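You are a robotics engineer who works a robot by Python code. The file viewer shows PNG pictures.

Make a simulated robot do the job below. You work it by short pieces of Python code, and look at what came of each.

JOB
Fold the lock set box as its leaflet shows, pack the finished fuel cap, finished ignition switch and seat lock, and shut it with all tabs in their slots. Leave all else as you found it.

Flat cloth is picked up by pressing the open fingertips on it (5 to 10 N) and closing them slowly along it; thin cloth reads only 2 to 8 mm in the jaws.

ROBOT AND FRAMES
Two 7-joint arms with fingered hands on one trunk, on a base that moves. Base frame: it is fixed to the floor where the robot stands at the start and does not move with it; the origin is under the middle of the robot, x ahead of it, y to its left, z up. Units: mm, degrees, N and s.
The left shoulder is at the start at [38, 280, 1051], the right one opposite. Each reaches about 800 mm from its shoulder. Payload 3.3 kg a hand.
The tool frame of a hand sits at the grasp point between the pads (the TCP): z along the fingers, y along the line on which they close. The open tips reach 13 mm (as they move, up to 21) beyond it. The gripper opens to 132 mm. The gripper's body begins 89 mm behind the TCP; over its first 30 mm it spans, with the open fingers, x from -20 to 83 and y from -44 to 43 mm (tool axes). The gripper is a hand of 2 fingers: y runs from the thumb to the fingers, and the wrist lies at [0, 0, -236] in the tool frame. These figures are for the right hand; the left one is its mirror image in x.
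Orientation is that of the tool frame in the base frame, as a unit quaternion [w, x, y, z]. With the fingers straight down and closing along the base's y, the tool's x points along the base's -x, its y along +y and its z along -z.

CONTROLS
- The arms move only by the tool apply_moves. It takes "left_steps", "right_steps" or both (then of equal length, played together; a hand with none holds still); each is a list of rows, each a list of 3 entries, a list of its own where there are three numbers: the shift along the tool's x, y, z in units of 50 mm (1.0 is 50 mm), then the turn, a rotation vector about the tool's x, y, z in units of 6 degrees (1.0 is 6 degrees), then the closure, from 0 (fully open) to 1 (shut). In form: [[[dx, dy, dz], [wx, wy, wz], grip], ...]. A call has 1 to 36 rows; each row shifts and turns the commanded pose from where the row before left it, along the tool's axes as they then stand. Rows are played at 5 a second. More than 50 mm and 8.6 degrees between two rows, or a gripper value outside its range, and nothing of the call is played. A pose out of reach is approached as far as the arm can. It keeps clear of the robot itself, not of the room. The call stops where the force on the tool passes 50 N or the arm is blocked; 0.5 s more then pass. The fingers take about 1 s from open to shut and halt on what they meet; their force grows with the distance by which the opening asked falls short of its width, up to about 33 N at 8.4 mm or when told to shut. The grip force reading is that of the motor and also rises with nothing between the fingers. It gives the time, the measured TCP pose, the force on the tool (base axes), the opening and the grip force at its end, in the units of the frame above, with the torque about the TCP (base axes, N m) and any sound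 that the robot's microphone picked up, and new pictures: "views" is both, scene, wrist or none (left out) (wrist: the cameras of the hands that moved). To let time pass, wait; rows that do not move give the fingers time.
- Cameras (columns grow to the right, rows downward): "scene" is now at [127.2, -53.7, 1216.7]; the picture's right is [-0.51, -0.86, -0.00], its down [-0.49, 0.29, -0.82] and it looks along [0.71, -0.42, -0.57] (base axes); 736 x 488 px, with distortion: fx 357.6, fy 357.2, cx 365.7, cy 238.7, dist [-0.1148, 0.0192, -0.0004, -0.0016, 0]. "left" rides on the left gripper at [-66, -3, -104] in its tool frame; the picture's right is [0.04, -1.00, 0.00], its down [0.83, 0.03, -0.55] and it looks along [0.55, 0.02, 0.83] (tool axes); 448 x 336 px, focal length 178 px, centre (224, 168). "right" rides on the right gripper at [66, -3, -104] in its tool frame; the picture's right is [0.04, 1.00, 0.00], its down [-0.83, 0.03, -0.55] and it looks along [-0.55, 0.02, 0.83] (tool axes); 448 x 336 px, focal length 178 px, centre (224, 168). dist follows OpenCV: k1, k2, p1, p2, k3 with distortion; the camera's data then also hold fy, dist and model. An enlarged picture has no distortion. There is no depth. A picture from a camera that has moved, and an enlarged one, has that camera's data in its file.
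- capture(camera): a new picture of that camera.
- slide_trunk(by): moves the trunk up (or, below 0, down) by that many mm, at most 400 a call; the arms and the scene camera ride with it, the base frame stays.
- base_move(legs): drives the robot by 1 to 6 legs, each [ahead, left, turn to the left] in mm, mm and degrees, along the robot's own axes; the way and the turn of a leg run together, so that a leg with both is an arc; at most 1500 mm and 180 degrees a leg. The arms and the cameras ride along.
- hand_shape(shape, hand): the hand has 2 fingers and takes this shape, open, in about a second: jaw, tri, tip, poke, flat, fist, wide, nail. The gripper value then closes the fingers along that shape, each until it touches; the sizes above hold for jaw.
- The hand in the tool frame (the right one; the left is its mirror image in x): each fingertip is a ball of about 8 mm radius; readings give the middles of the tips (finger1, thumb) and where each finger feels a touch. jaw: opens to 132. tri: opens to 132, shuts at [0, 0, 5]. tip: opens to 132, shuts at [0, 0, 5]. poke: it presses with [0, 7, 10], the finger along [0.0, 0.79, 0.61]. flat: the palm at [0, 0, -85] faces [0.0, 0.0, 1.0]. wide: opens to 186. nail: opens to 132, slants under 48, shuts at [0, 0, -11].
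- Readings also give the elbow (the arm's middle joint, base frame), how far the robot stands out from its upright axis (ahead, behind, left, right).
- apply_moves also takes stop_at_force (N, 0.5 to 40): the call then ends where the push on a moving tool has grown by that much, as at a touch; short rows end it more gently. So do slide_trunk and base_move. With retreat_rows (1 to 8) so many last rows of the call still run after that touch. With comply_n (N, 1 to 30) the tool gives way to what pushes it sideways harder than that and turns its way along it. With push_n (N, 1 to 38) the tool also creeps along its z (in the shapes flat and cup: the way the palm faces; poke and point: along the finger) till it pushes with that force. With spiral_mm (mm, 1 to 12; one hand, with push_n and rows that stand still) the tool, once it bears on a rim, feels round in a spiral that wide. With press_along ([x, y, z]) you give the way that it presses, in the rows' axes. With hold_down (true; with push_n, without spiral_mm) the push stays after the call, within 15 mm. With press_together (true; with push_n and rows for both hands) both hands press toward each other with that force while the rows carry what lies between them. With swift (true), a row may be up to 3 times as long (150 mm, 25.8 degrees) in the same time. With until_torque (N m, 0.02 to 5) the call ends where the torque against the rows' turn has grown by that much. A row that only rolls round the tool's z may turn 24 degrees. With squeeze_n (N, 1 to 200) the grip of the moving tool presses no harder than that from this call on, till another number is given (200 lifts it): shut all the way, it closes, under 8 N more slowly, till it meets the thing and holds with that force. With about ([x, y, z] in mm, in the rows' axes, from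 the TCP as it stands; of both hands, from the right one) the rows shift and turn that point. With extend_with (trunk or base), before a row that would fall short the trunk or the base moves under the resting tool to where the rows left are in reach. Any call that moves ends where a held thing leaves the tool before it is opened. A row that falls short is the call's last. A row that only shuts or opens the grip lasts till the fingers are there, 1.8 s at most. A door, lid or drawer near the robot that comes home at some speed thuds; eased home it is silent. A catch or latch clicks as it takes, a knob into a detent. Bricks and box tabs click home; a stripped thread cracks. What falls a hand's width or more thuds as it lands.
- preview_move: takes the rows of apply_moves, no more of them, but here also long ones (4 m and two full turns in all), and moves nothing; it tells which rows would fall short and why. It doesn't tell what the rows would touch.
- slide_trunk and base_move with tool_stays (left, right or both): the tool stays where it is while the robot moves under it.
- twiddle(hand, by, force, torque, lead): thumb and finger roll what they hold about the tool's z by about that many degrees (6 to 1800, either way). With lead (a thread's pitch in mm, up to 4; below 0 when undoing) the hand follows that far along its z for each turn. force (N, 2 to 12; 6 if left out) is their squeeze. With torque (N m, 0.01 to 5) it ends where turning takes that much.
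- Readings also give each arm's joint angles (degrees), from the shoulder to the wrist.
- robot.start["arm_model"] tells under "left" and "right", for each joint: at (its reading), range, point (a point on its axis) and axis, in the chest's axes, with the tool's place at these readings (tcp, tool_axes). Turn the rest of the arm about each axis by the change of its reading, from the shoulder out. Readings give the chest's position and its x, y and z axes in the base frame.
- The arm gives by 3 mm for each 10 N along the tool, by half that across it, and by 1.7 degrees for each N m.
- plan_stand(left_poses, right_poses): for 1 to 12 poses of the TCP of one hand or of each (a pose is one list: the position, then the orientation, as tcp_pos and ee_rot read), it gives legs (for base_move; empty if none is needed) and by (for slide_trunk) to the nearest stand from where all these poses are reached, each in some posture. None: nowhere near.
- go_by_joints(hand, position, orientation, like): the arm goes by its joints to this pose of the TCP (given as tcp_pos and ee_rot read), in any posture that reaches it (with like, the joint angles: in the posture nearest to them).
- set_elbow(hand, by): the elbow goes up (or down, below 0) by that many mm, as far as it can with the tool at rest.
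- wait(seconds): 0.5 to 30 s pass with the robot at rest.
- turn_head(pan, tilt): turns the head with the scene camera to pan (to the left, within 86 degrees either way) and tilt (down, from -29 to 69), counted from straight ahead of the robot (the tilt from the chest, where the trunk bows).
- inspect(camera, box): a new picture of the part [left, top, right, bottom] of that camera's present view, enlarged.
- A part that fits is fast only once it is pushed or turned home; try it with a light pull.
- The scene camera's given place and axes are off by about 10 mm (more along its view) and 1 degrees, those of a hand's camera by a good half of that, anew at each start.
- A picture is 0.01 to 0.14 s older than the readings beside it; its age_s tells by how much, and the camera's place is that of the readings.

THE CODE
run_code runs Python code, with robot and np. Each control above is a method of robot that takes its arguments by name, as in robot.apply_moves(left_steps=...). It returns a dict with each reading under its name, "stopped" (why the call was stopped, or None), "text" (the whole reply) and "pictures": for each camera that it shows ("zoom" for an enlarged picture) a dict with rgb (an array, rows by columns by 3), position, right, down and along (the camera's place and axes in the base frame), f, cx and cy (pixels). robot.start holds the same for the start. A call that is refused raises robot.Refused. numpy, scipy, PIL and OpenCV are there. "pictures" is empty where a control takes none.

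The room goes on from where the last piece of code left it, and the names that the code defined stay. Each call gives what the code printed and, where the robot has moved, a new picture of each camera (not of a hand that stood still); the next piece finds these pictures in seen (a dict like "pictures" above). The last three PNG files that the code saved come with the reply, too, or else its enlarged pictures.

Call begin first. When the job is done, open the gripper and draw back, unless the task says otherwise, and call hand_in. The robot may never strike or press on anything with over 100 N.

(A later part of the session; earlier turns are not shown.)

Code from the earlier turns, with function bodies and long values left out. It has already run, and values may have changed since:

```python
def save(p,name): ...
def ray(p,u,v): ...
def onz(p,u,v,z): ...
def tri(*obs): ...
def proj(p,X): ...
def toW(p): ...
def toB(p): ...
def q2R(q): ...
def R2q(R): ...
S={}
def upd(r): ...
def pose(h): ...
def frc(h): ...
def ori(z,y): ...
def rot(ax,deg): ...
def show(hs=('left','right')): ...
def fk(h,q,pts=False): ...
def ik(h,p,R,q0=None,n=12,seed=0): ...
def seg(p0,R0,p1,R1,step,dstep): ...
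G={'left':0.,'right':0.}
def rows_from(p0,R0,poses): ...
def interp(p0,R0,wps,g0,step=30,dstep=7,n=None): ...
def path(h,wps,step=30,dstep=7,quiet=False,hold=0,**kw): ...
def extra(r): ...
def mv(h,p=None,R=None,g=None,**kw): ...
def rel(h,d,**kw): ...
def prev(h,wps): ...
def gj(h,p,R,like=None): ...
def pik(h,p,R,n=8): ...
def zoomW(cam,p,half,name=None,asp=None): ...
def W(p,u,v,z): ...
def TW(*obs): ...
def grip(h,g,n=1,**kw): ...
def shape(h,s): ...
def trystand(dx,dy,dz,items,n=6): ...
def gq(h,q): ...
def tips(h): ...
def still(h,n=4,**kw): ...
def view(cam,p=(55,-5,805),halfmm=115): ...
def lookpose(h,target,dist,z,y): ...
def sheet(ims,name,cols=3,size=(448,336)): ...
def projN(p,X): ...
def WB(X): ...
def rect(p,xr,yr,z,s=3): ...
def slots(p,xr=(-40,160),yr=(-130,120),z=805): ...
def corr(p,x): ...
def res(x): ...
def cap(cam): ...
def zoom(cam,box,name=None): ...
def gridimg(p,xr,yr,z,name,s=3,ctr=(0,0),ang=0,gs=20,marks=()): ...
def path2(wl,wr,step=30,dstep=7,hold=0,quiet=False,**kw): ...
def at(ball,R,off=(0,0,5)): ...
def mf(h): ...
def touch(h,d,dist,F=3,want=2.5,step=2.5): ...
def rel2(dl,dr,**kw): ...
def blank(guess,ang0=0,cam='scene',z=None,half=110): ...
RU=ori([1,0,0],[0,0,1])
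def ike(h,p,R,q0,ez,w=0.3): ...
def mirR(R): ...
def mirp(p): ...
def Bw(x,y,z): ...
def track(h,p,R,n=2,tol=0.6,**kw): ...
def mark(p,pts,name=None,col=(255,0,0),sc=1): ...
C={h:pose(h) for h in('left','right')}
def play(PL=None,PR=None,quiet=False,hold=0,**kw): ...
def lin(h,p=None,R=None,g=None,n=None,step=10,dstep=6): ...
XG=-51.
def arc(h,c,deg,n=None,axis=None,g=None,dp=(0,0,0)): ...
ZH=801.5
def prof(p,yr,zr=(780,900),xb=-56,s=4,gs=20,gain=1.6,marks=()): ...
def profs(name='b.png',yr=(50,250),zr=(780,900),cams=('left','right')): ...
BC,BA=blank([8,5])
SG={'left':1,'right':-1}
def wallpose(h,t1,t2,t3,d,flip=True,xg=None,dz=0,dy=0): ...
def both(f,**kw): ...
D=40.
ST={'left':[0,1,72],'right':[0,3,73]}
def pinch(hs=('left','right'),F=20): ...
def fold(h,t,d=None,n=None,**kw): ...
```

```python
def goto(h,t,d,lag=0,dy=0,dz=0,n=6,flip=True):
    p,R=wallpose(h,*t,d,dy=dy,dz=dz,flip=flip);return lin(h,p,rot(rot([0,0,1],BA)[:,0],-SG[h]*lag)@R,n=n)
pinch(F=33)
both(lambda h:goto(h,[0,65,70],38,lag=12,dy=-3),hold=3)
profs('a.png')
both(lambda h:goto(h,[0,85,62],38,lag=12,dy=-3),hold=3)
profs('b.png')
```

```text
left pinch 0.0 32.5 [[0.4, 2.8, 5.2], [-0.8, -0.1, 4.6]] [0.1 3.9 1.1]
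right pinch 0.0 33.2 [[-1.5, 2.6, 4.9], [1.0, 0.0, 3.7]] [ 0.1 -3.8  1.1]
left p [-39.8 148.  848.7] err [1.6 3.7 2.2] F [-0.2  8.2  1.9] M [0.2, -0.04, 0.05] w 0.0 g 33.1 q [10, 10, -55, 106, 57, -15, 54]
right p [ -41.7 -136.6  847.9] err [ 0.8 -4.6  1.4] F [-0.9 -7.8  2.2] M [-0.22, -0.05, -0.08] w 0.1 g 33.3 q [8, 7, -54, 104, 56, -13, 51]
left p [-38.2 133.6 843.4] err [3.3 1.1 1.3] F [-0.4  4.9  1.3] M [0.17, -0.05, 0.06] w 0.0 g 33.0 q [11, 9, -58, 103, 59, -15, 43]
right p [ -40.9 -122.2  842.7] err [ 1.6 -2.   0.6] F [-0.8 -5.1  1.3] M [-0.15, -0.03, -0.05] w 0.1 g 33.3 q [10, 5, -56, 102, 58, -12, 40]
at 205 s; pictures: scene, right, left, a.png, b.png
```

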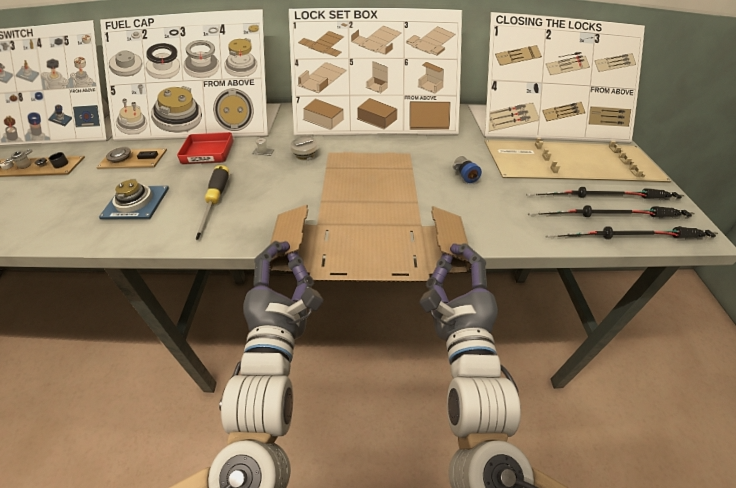

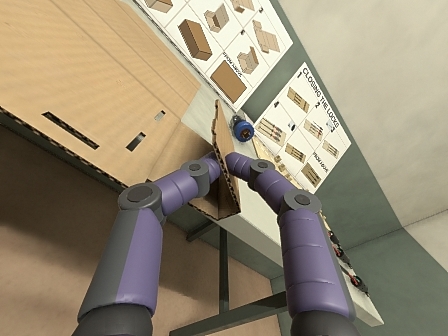

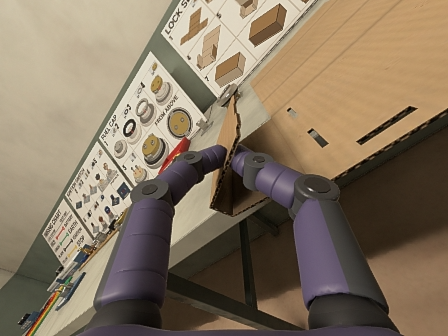

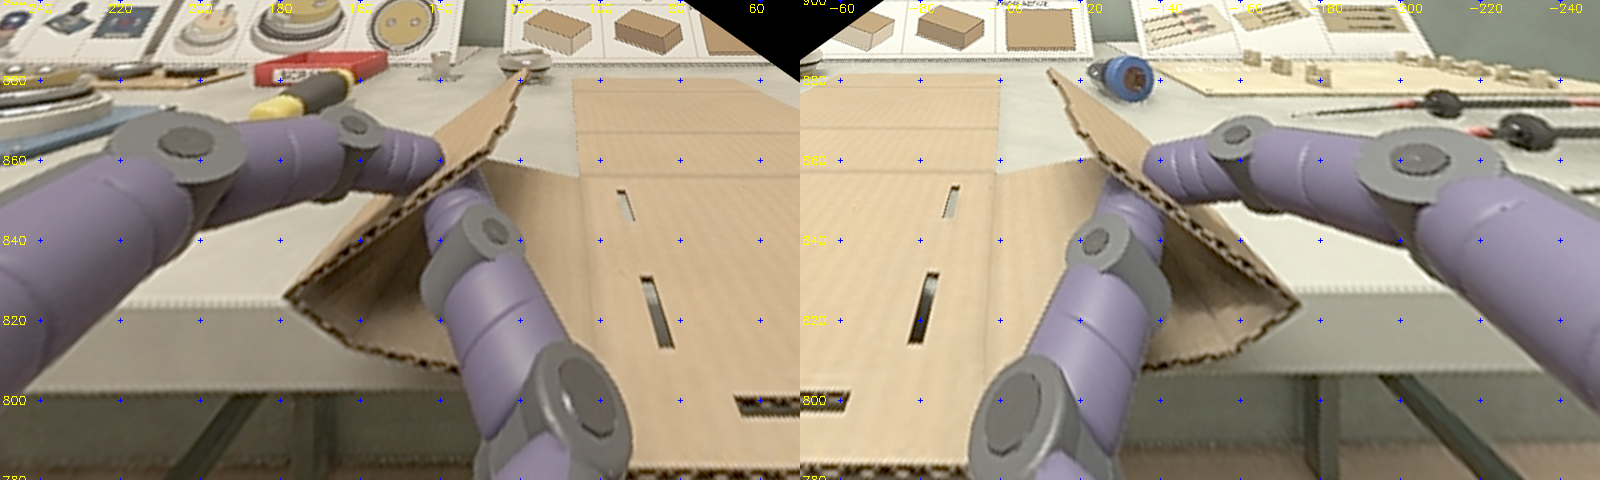

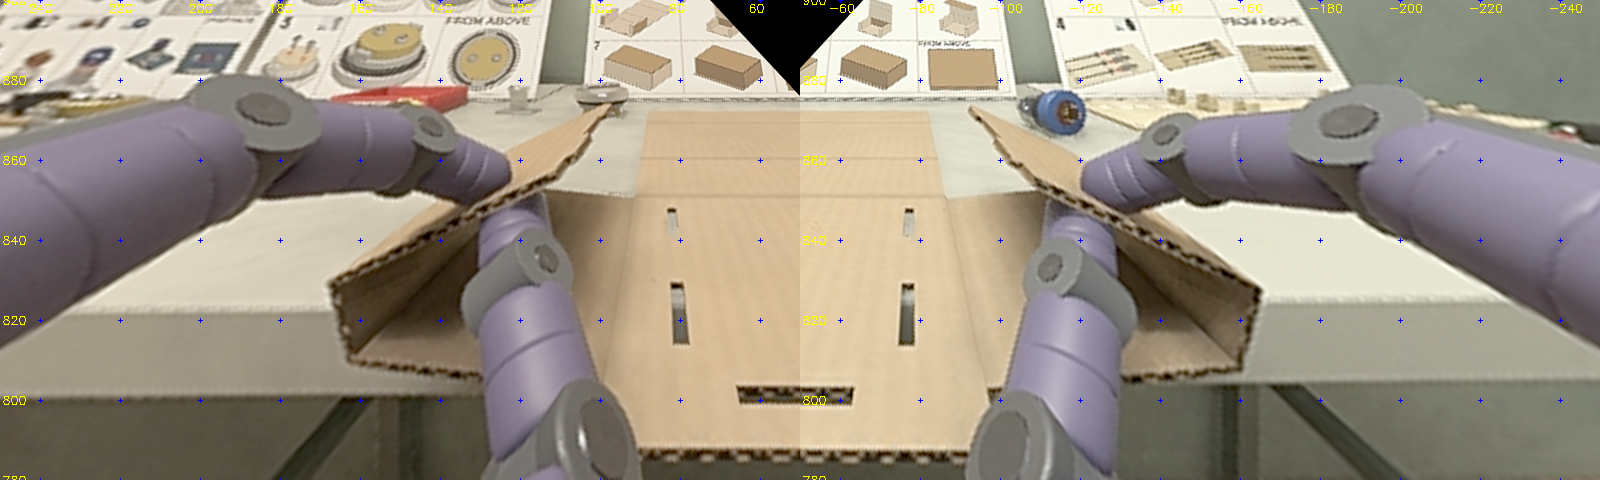

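```python
both(lambda h:goto(h,[4,100,60],38,lag=22,dy=-2),hold=3)
profs('a.png')
both(lambda h:goto(h,[4,115,52],38,lag=24,dy=-3),hold=3)
profs('b.png')
```

```text
left p [-39.  123.9 837.3] err [2.5 1.8 1.5] F [-0.4  5.2  0.8] M [0.12, -0.07, 0.02] w 0.0 g 32.7 q [12, 8, -60, 101, 60, -14, 37]
right p [ -41.6 -109.5  835.9] err [0.9 0.3 0.1] F [-0.  -5.1  0.9] M [-0.11, -0.06, -0.05] w 0.1 g 33.1 q [10, 4, -58, 99, 59, -11, 34]
left p [-39.7 116.5 831.4] err [1.9 1.3 2.1] F [-1.1  6.3  2.1] M [0.15, -0.08, 0.05] w 0.0 g 33.5 q [12, 7, -60, 98, 61, -13, 33]
right p [ -40.9 -105.3  831.7] err [ 1.6 -2.3  2.4] F [-2.4 -7.3  5. ] M [-0.13, 0.02, 0.02] w 0.1 g 32.9 q [11, 4, -60, 96, 61, -11, 31]
at 209 s; pictures: scene, right, left, a.png, b.png
```

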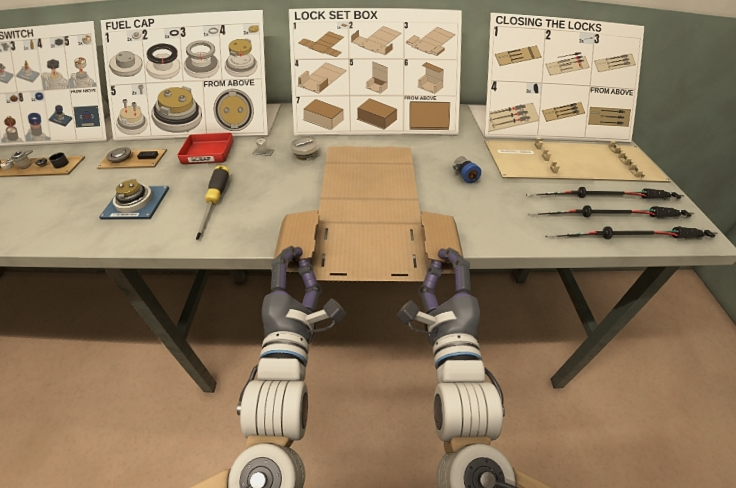

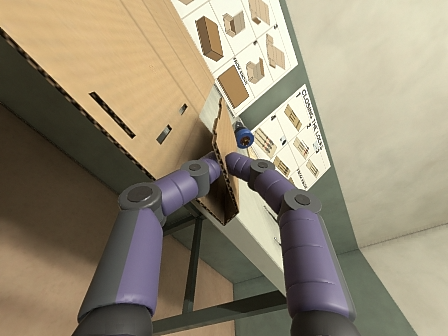

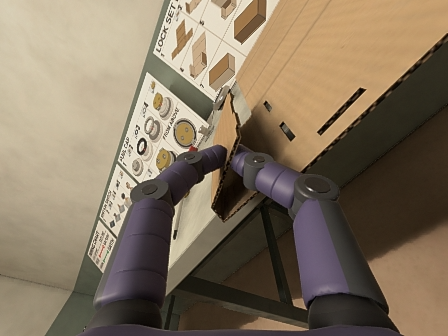

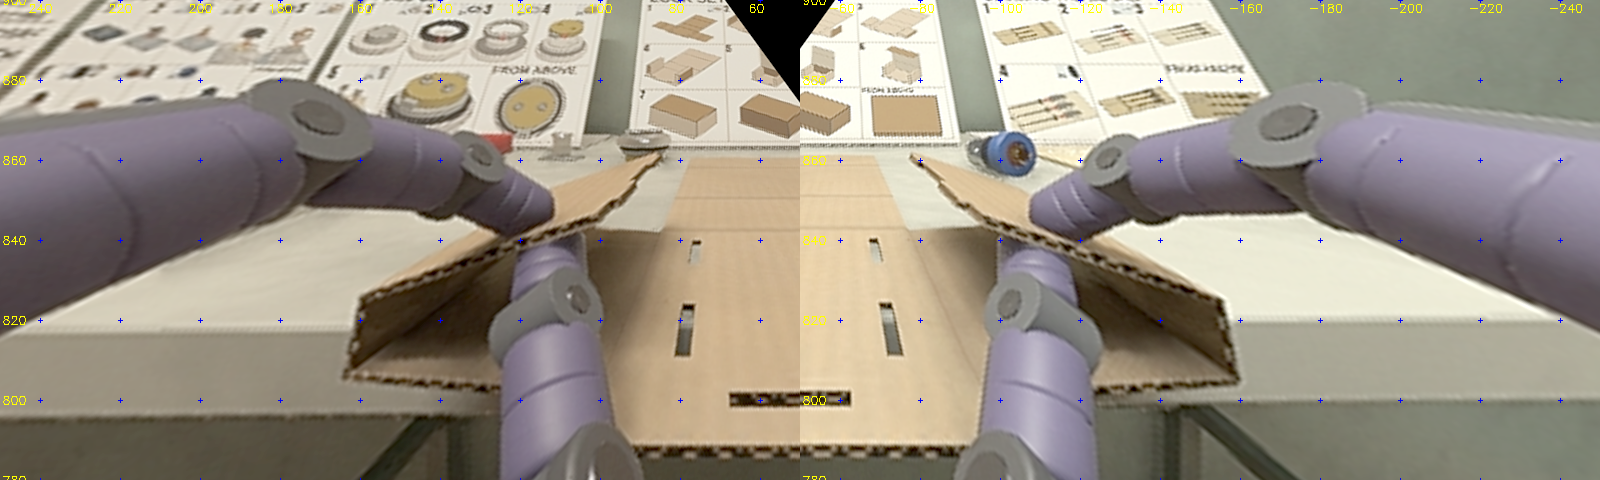

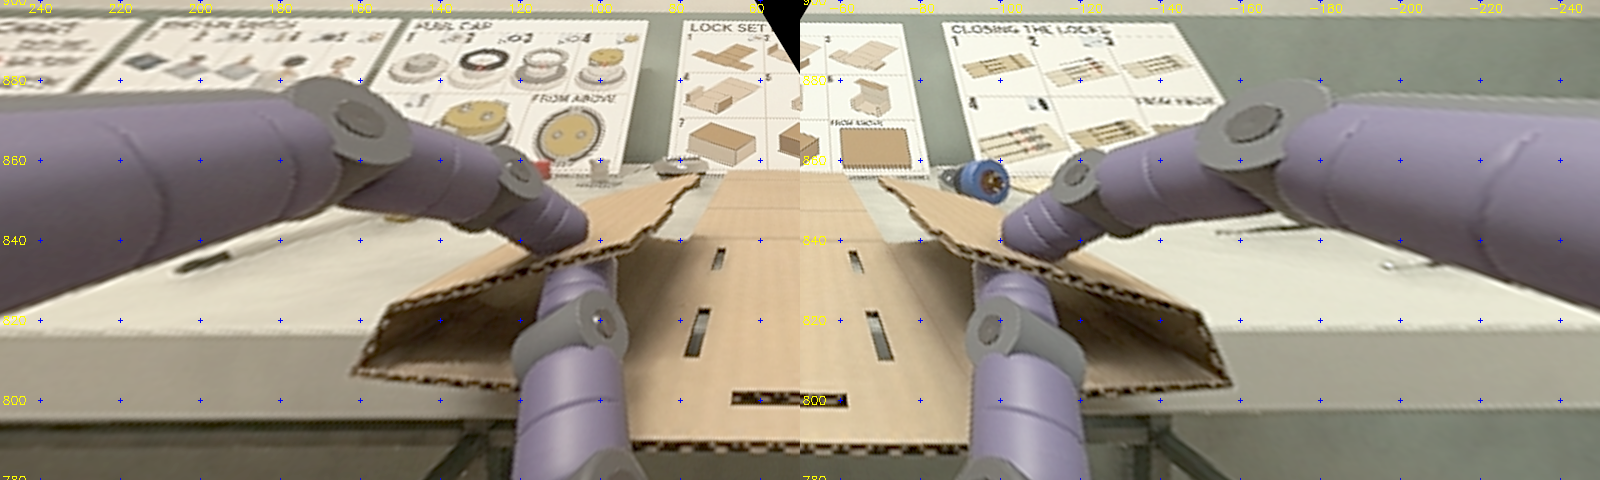

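```python
both(lambda h:goto(h,[2,80,70],39,lag=0,n=8),hold=3)
both(lambda h:lin(h,g=0.87,n=1),hold=8)
profs('a.png')
both(lambda h:lin(h,C[h][0]+[-45,0,0],step=8),hold=2)
profs('b.png')
BC,BA=blank([8,5])
```

```text
left p [-40.  133.8 843.3] err [ 1.5 -0.1  1.5] F [-0.2 -0.3 -0.2] M [-0.01, -0.03, 0.04] w 0.0 g 33.2 q [13, 11, -61, 103, 62, -16, 28]
right p [ -41.4 -121.   840.9] err [ 1.1  0.7 -0.9] F [-0.2  0.6 -0.1] M [0.01, -0.02, 0.03] w 0.5 g 33.2 q [12, 7, -60, 102, 61, -14, 24]
left p [-40.  133.8 843.3] err [ 1.5 -0.1  1.5] F [-0.2  0.  -0. ] M [-0.03, -0.04, 0.0] w 19.3 g 0.0 q [13, 11, -61, 103, 62, -16, 28]
right p [ -41.4 -121.   840.9] err [ 1.1  0.7 -0.9] F [-0.1  0.  -0.1] M [0.02, -0.03, -0.01] w 17.5 g 0.0 q [12, 7, -60, 102, 61, -14, 24]
left p [-84.9 134.1 843.7] err [1.6 0.2 1.9] F [-0.  -0.4 -0.3] M [0.01, -0.01, -0.01] w 19.3 g 0.1 q [7, 12, -64, 111, 66, -12, 22]
right p [ -87.1 -120.9  841.9] err [0.4 0.7 0.1] F [-0.1 -0.2 -0.1] M [-0.01, 0.02, 0.03] w 17.7 g 0.1 q [5, 8, -63, 109, 65, -10, 19]
blank [7.6 7.5] -0.35 n 6 err 0.37
at 216 s; pictures: scene, right, left, a.png, b.png
```

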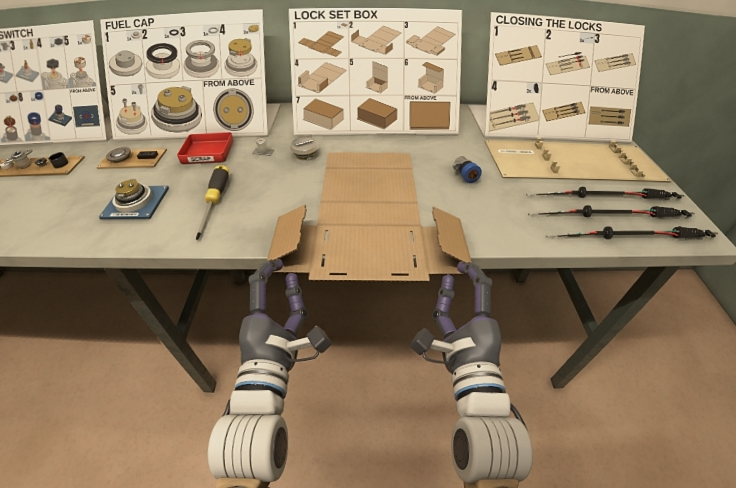

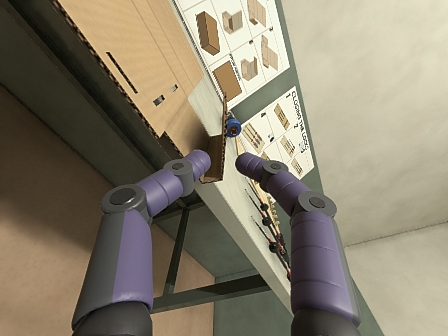

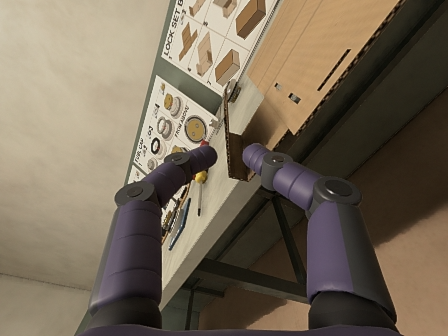

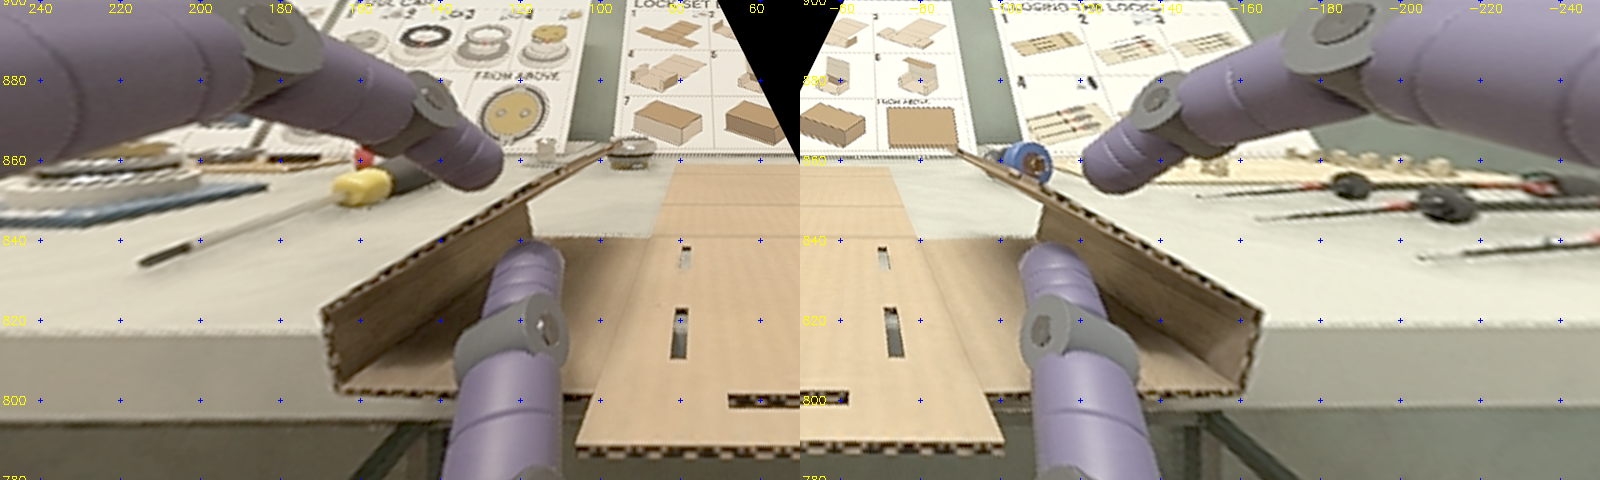

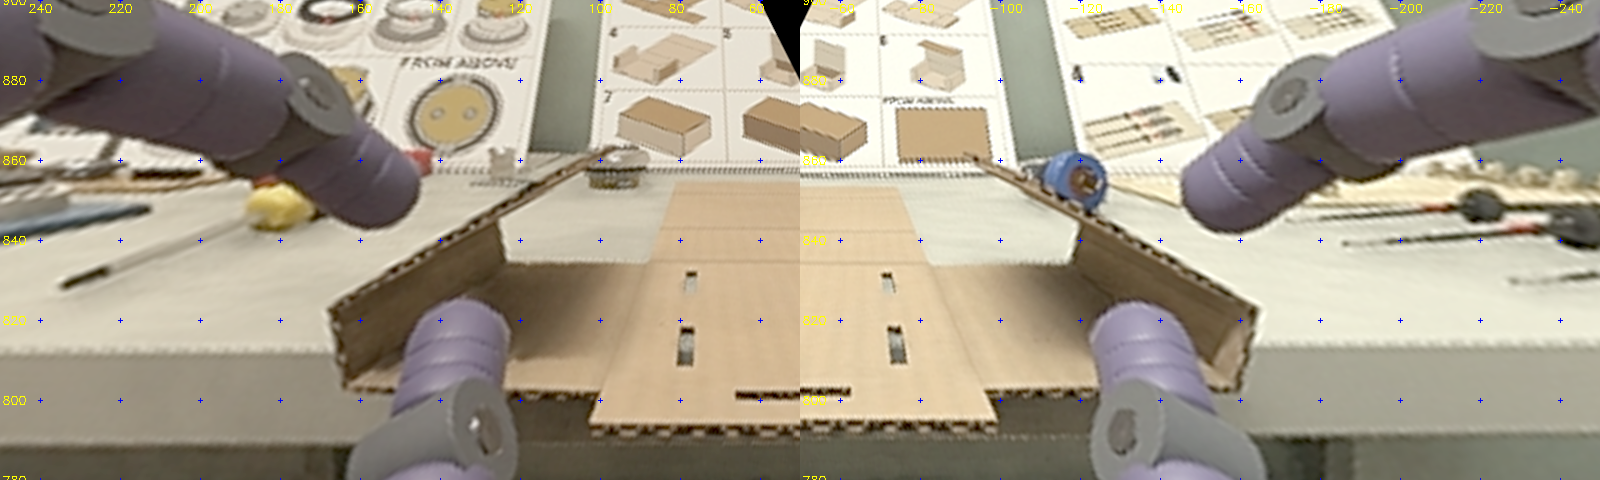

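```python
def outer(h,t1,d=33,lead=0,xg=None,dy=0,dz=0):
    s=SG[h];a=np.radians(t1)
    return Bw(-52.5 if xg is None else xg,s*(96.5+d*np.cos(a)+dy),ZH+d*np.sin(a)+dz),rot([0,0,1],BA)@rot([1,0,0],s*(t1+lead))@RU
for h in C: C[h]=(0.5*(pose(h)[0]+C[h][0]),C[h][1])
both(lambda h:lin(h,*outer(h,2,xg=-90),g=0.88,step=10),hold=3)
both(lambda h:lin(h,*outer(h,2),n=6),hold=3)
profs('a.png')
pinch(F=30)
def oarc(h,a,b,l0=0,l1=0,n=None,**kw):
    n=n or int(np.ceil(abs(b-a)/4));return [outer(h,a+(b-a)*i/n,lead=l0+(l1-l0)*i/n,**kw)+(G[h],) for i in range(1,n+1)]
both(lambda h:oarc(h,2,20,0,12)+oarc(h,20,50,12,8),hold=3)
profs('b.png',yr=(0,200))
```

```text
left p [-80.5 138.9 803.9] err [1.1 1.4 1.2] F [ 0.5 -0.5  0.2] M [0.01, 0.0, 0.03] w 14.7 g 0.0 q [9, 13, -68, 100, 67, -9, 2]
right p [ -82.1 -120.7  801.7] err [ 1.   0.8 -1. ] F [0.3 0.2 0. ] M [0.02, 0.01, 0.03] w 15.3 g 0.0 q [7, 9, -66, 98, 67, -7, 0]
left p [-43.8 137.  803.8] err [ 0.3 -0.3  1.1] F [ 0.4 -0.1  0.1] M [0.02, -0.03, 0.01] w 14.7 g 0.0 q [13, 12, -64, 94, 63, -11, 6]
right p [ -44.8 -122.   803.1] err [ 0.9 -0.3  0.4] F [-0.  -0.  -0.1] M [-0.01, 0.04, -0.01] w 15.3 g 0.1 q [12, 7, -63, 92, 62, -10, 3]
left pinch 0.0 29.1 [[-0.4, 3.3, 5.1], [-0.8, 0.1, 3.5]] [-0.   0.1 -0.2]
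right pinch 0.0 30.0 [[-0.6, 3.2, 4.3], [-0.4, 0.0, 4.5]] [-0.1 -0.2  0.1]
left p [-43.1 126.4 827.6] err [1.1 0.9 0.8] F [-0.3  2.9 -0.3] M [0.0, 0.0, 0.02] w 0.0 g 30.0 q [18, 12, -71, 98, 69, -17, -53]
right p [ -44.9 -109.6  826.2] err [ 0.6  0.4 -0.6] F [-0.2 -3.5  0.4] M [0.04, -0.04, 0.01] w 0.0 g 29.8 q [17, 8, -70, 95, 70, -15, -55]
at 225 s; pictures: scene, right, left, a.png, b.png
```

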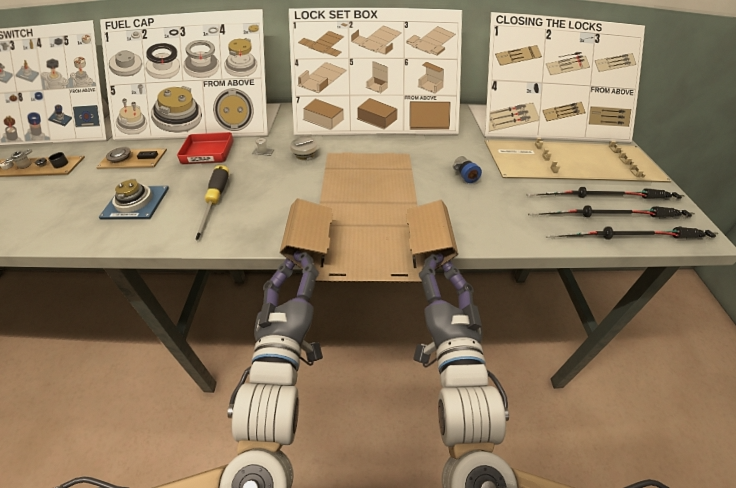

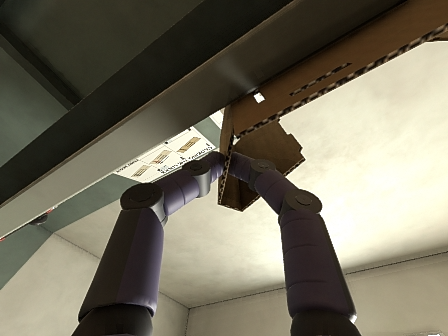

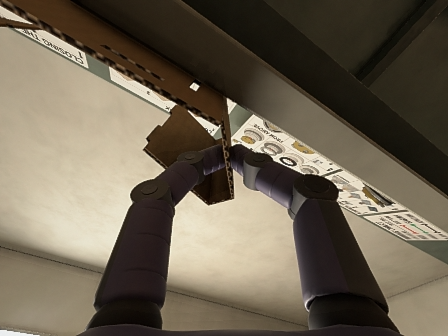

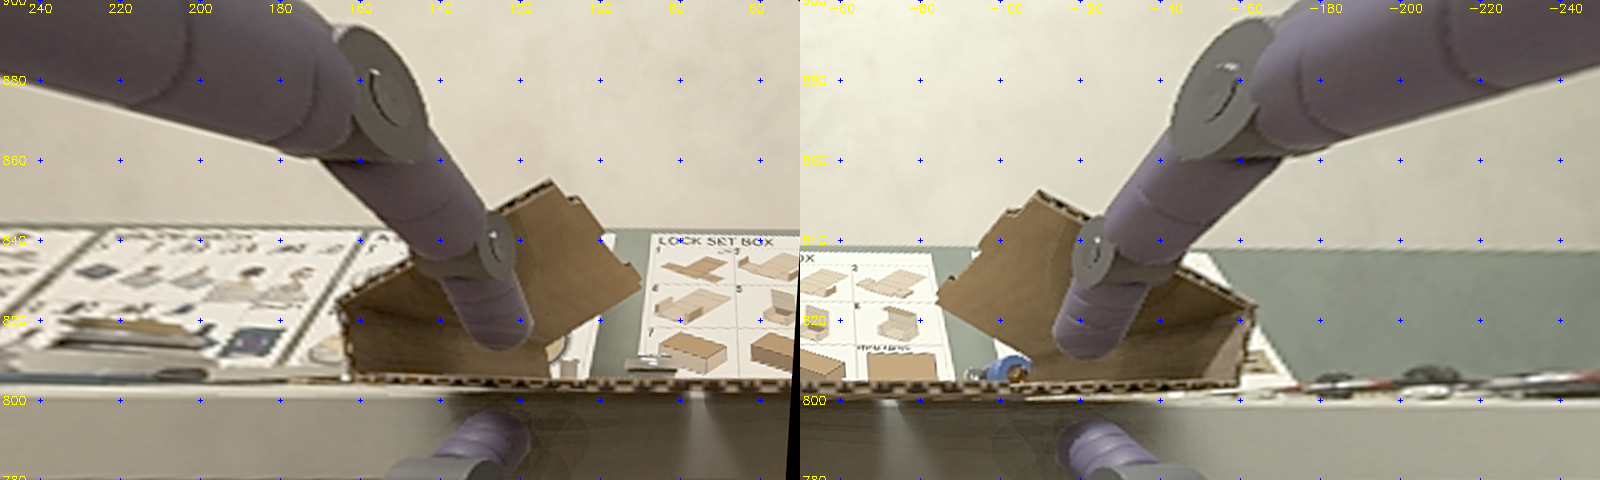

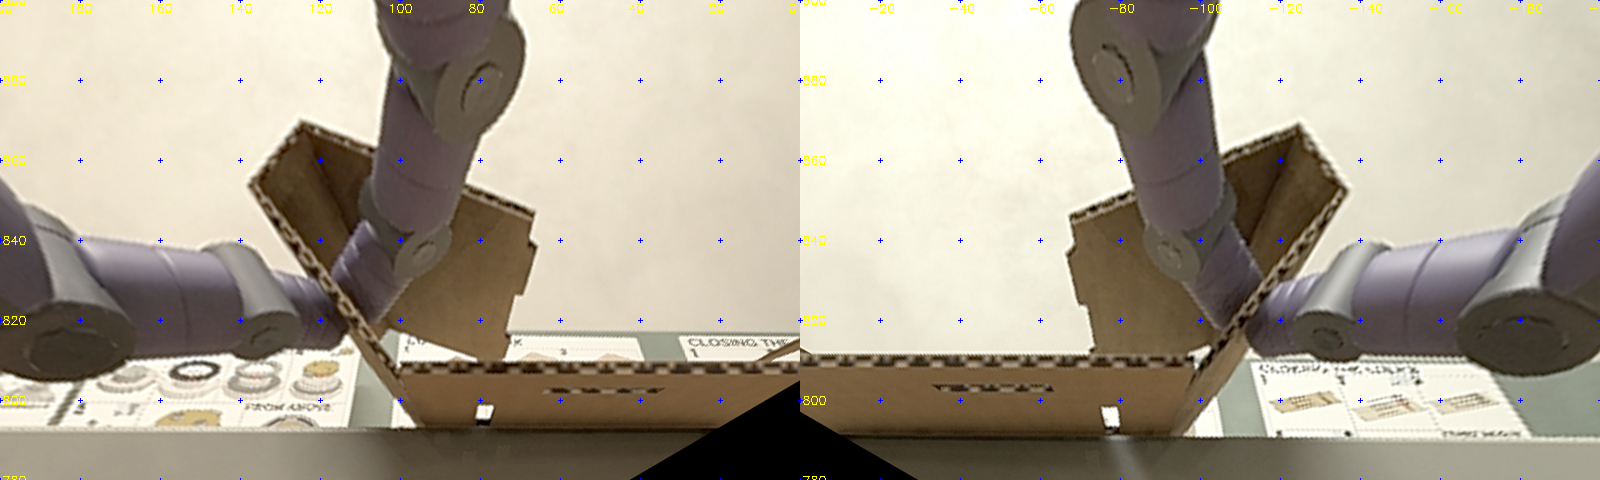

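```python
both(lambda h:oarc(h,50,100,8,0),hold=3)
profs('a.png',yr=(0,200))
both(lambda h:oarc(h,100,120,0,0,dz=0.5,dy=-1),hold=3)
profs('b.png',yr=(0,200))
z=zoomW('scene',[0,5,820],90,'c.png')
```

```text
left p [-41.4 100.  834.8] err [2.9 1.4 0.8] F [ 0.1  3.  -0.2] M [-0.01, 0.02, -0.01] w 0.0 g 29.5 q [18, 7, -70, 96, 70, -17, -98]
right p [-45.  -83.3 834.4] err [ 0.5 -0.3  0.4] F [ 0.1 -3.2 -0.6] M [-0.02, -0.01, 0.0] w 0.0 g 30.1 q [18, 3, -70, 93, 70, -15, -100]
left p [-43.9  88.8 831.1] err [0.5 2.  0.5] F [ 0.   5.3 -0.2] M [0.02, -0.03, 0.01] w 0.0 g 29.9 q [18, 4, -70, 93, 70, -15, -118]
right p [-44.9 -72.8 830.3] err [ 0.5 -1.6 -0.3] F [-0.3 -4.9  0.2] M [-0.01, 0.04, 0.02] w 0.0 g 29.8 q [17, 0, -69, 90, 70, -14, -120]
at 230 s; pictures: scene, right, left, a.png, b.png, c.png
```

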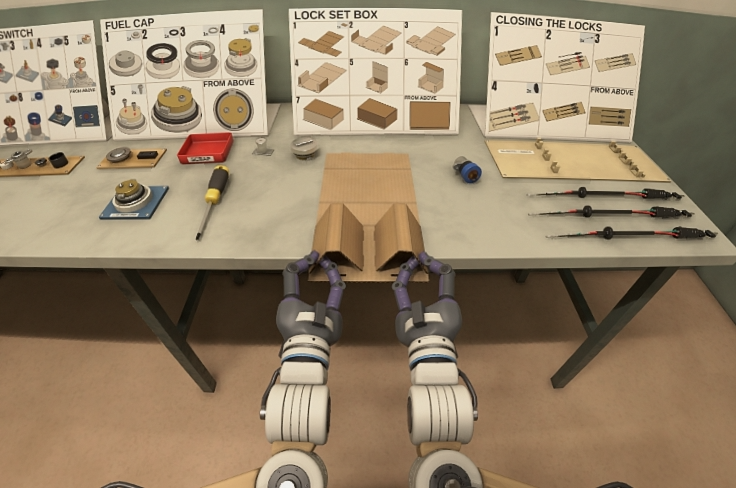

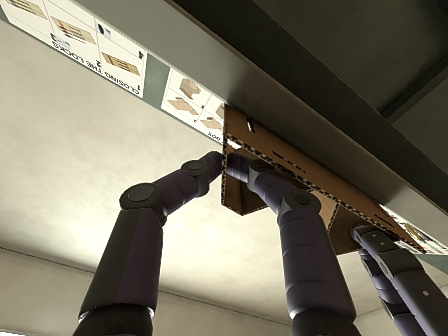

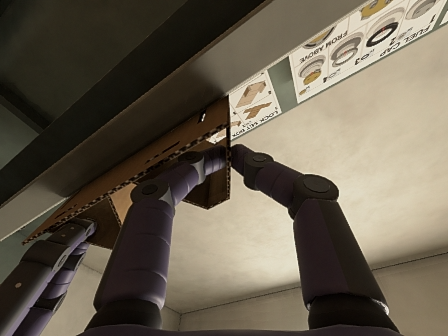

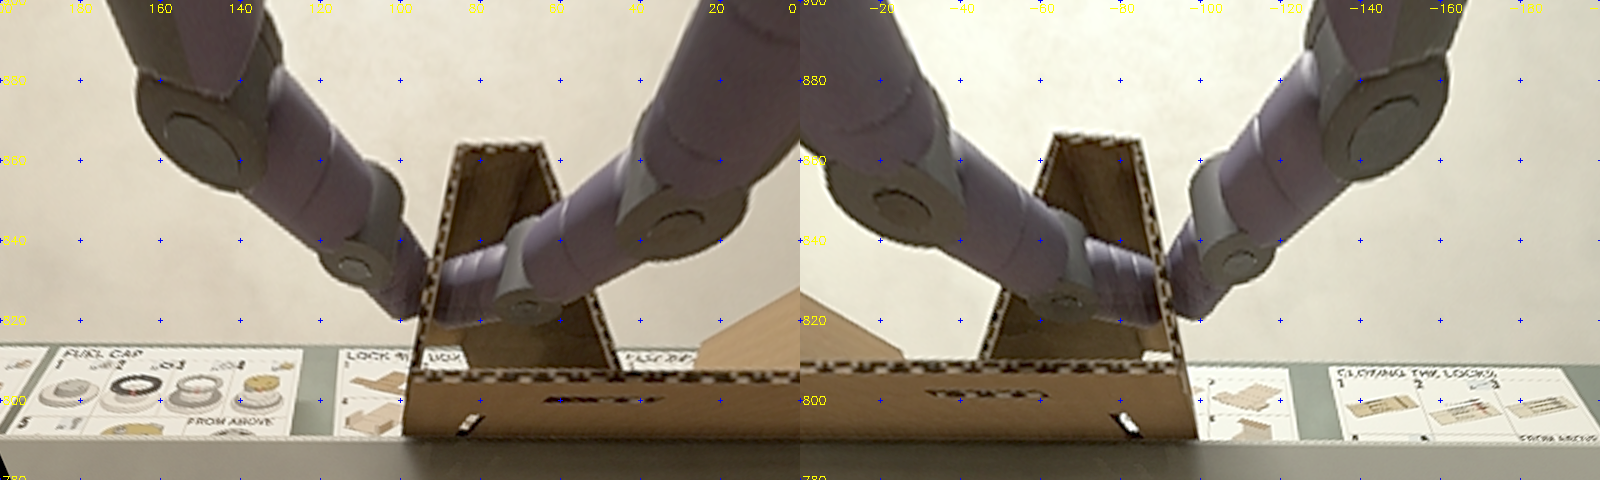

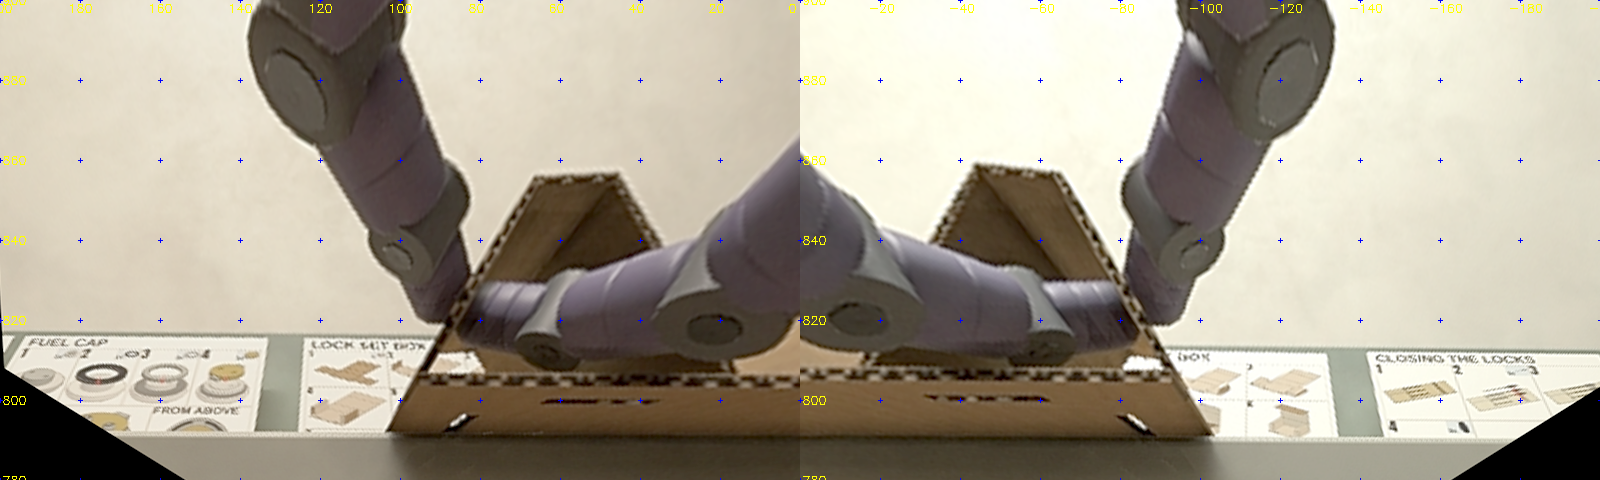

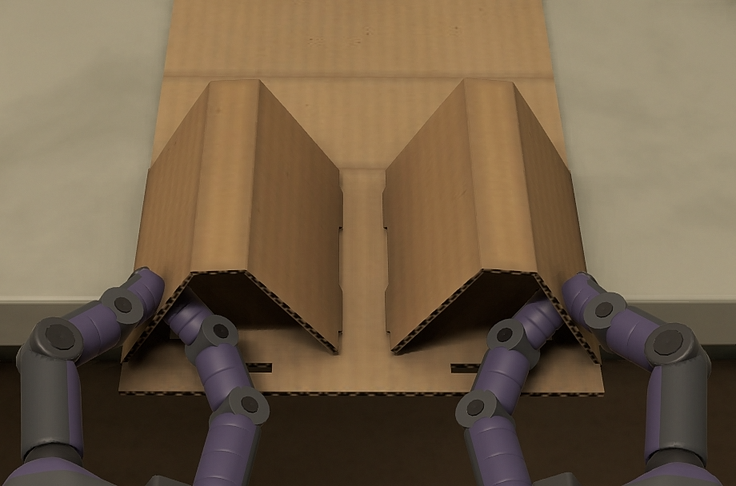

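```python
both(lambda h:oarc(h,120,88,0,0),hold=3)
both(lambda h:lin(h,g=0.9,n=1),hold=8)
both(lambda h:lin(h,C[h][0]+[-50,0,0],step=8),hold=2)
BC,BA=blank([8,7])
both(lambda h:lin(h,Bw(-115,SG[h]*75,850),g=0.45,step=10),hold=8)
profs('b.png',yr=(0,200))
z=zoomW('scene',[0,5,820],90,'c.png')
```

```text
left p [-45.5 106.8 833.5] err [-1.2  1.3 -1. ] F [0.4 1.5 1.2] M [0.01, -0.01, 0.01] w 0.0 g 29.8 q [14, 6, -64, 98, 64, -14, -88]
right p [-44.3 -88.9 832.9] err [ 1.2  0.9 -1.6] F [-0.  -1.6 -0.3] M [-0.02, 0.03, -0.01] w 0.0 g 30.1 q [13, 2, -63, 95, 64, -12, -90]
left p [-45.5 106.6 833.2] err [-1.2  1.1 -1.3] F [-0.1  0.4  0.5] M [0.01, 0.03, 0.02] w 13.2 g 0.1 q [14, 6, -64, 98, 64, -14, -88]
right p [-44.3 -88.5 832.9] err [ 1.2  1.3 -1.6] F [-0.1 -0.3 -0. ] M [0.01, 0.01, -0.01] w 11.9 g 0.1 q [13, 2, -63, 95, 64, -12, -90]
left p [-93.4 105.6 833.8] err [ 0.9  0.1 -0.7] F [-0.1 -0.   0.1] M [-0.02, -0.02, 0.0] w 13.2 g 0.1 q [8, 8, -69, 106, 70, -10, -94]
right p [-94.3 -89.3 833. ] err [ 1.1  0.5 -1.5] F [-0.5  0.2 -0.2] M [-0.03, 0.01, 0.0] w 11.9 g 0.1 q [7, 4, -68, 103, 70, -8, -96]
blank [6.6 8.6] 0.01 n 4 err 0.17
left p [-106.8   85.2  850.4] err [1.6 1.6 0.4] F [0.  0.1 0.1] M [-0.02, 0.02, 0.01] w 71.9 g 0.0 q [5, 3, -68, 108, 69, -8, -101]
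right p [-107.6  -66.1  848.7] err [ 0.8  0.3 -1.3] F [-0.1 -0.1  0.2] M [-0.01, -0.0, 0.01] w 72.4 g 0.0 q [4, -2, -68, 104, 69, -6, -103]
at 239 s; pictures: scene, right, left, b.png, c.png
```

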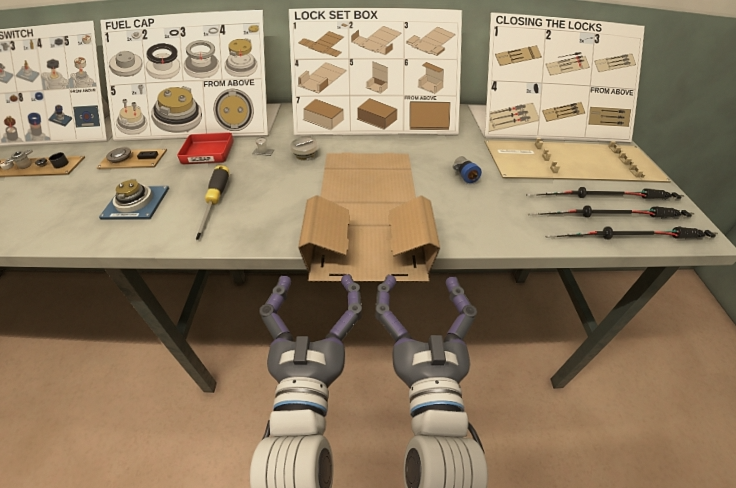

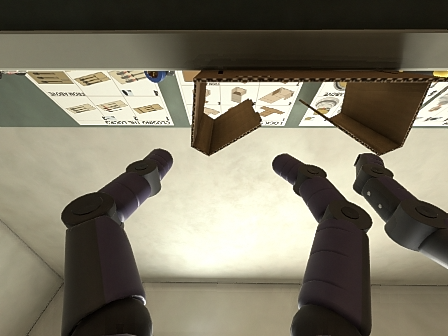

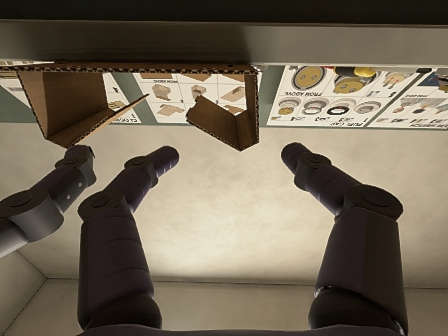

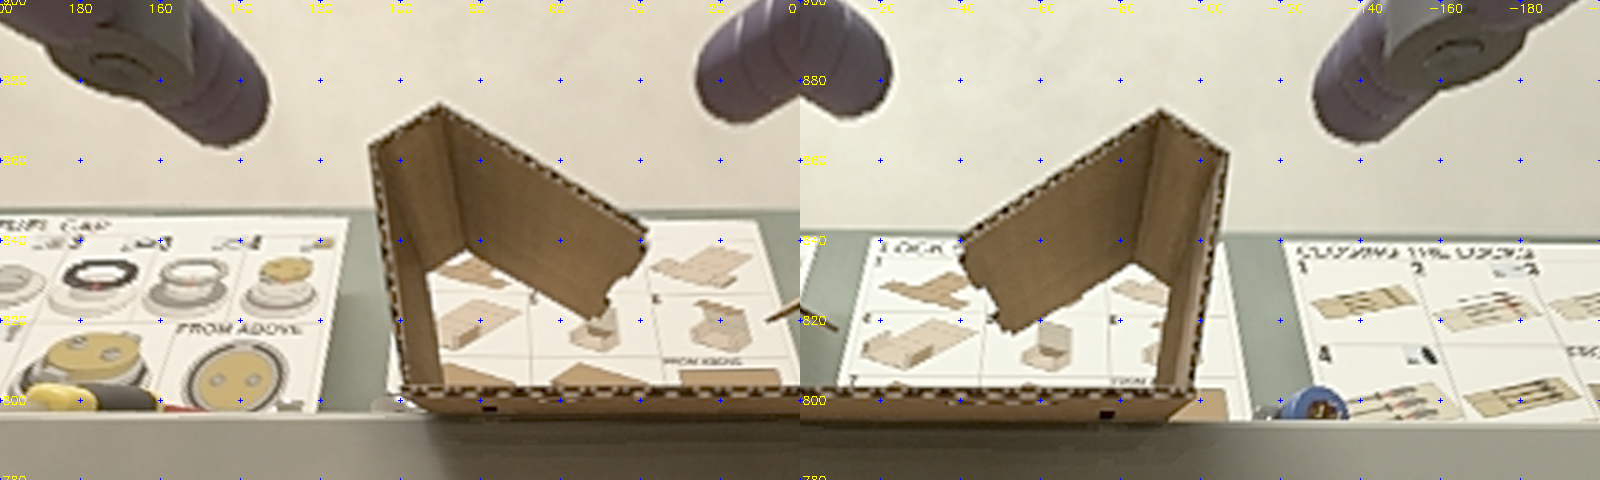

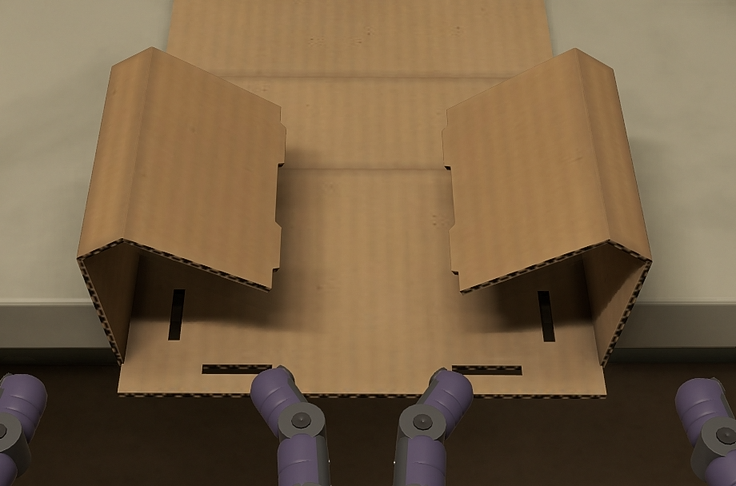

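```python
def squeezepose(h,t1,t2,t3,a=30,b=30,extra_w=0,xg=-47,dy=0,dz=0):
    s=SG[h];u=lambda t:np.array([np.cos(np.radians(t)),np.sin(np.radians(t))])
    c2=np.array([96.5,ZH])+63*u(t1);c3=c2+20*u(t1+t2);t=t1+t2+t3
    T=c2-a*u(t1)+9.5*u(t1-90);Fg=c3+b*u(t)+9.5*u(t-90);m=(T+Fg)/2;v=Fg-T;w=np.linalg.norm(v)-16+extra_w
    ang=np.degrees(np.arctan2(v[1],v[0]))%360
    return Bw(xg,s*(m[0]+dy),m[1]+dz),rot([0,0,1],BA)@rot([1,0,0],s*(ang-90))@RU,float(np.clip(1-w/132,0,1))
for h in C: C[h]=(0.5*(pose(h)[0]+C[h][0]),C[h][1])
t0=np.array([82,68,62.])
both(lambda h:lin(h,*squeezepose(h,*t0,extra_w=18,xg=-100),step=10),hold=4)
both(lambda h:lin(h,*squeezepose(h,*t0,extra_w=18),step=10),hold=2)
profs('a.png',yr=(0,200))
def sq(h,ta,tb,n,**kw): return [squeezepose(h,*(np.array(ta)+(np.array(tb)-np.array(ta))*i/n),**kw) for i in range(0,n+1)]
both(lambda h:sq(h,t0,[86,80,77],12),hold=5,squeeze_n=8)
profs('b.png',yr=(0,200))
z=zoomW('scene',[0,5,820],90,'c.png')
```

```text
left p [-93.6  93.2 848.8] err [-0.1  0.7 -0.7] F [ 0.   0.1 -0.2] M [0.01, -0.05, 0.0] w 63.5 g 0.1 q [4, 2, -62, 107, 63, -8, -71]
right p [-93.8 -75.5 849.8] err [-0.3 -0.1  0.3] F [-0.2  0.2  0.1] M [-0.01, -0.0, -0.02] w 64.5 g 0.0 q [3, -2, -62, 105, 63, -6, -72]
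left p [-40.1  92.9 849.3] err [ 0.4  0.3 -0.2] F [ 0.1 -0.1  0.2] M [-0.04, -0.0, -0.04] w 63.5 g 0.1 q [11, 1, -57, 99, 58, -12, -65]
right p [-40.3 -74.2 850.8] err [0.2 1.2 1.3] F [-0.3 -0.  -0.2] M [0.0, 0.02, -0.01] w 64.5 g 0.1 q [10, -4, -56, 97, 58, -10, -67]
left p [-40.1  93.1 839.9] err [ 0.3  0.6 -0.4] F [-0.2  0.6  0.1] M [-0.02, -0.02, -0.02] w 32.2 g 1.2 q [12, 2, -60, 97, 60, -12, -79]
right p [-40.4 -74.2 841.7] err [-0.   1.   1.4] F [ 0.2 -0.5  0.3] M [-0.0, -0.02, -0.01] w 35.1 g 0.1 q [12, -2, -60, 94, 61, -11, -80]
at 247 s; pictures: scene, right, left, a.png, b.png, c.png
```

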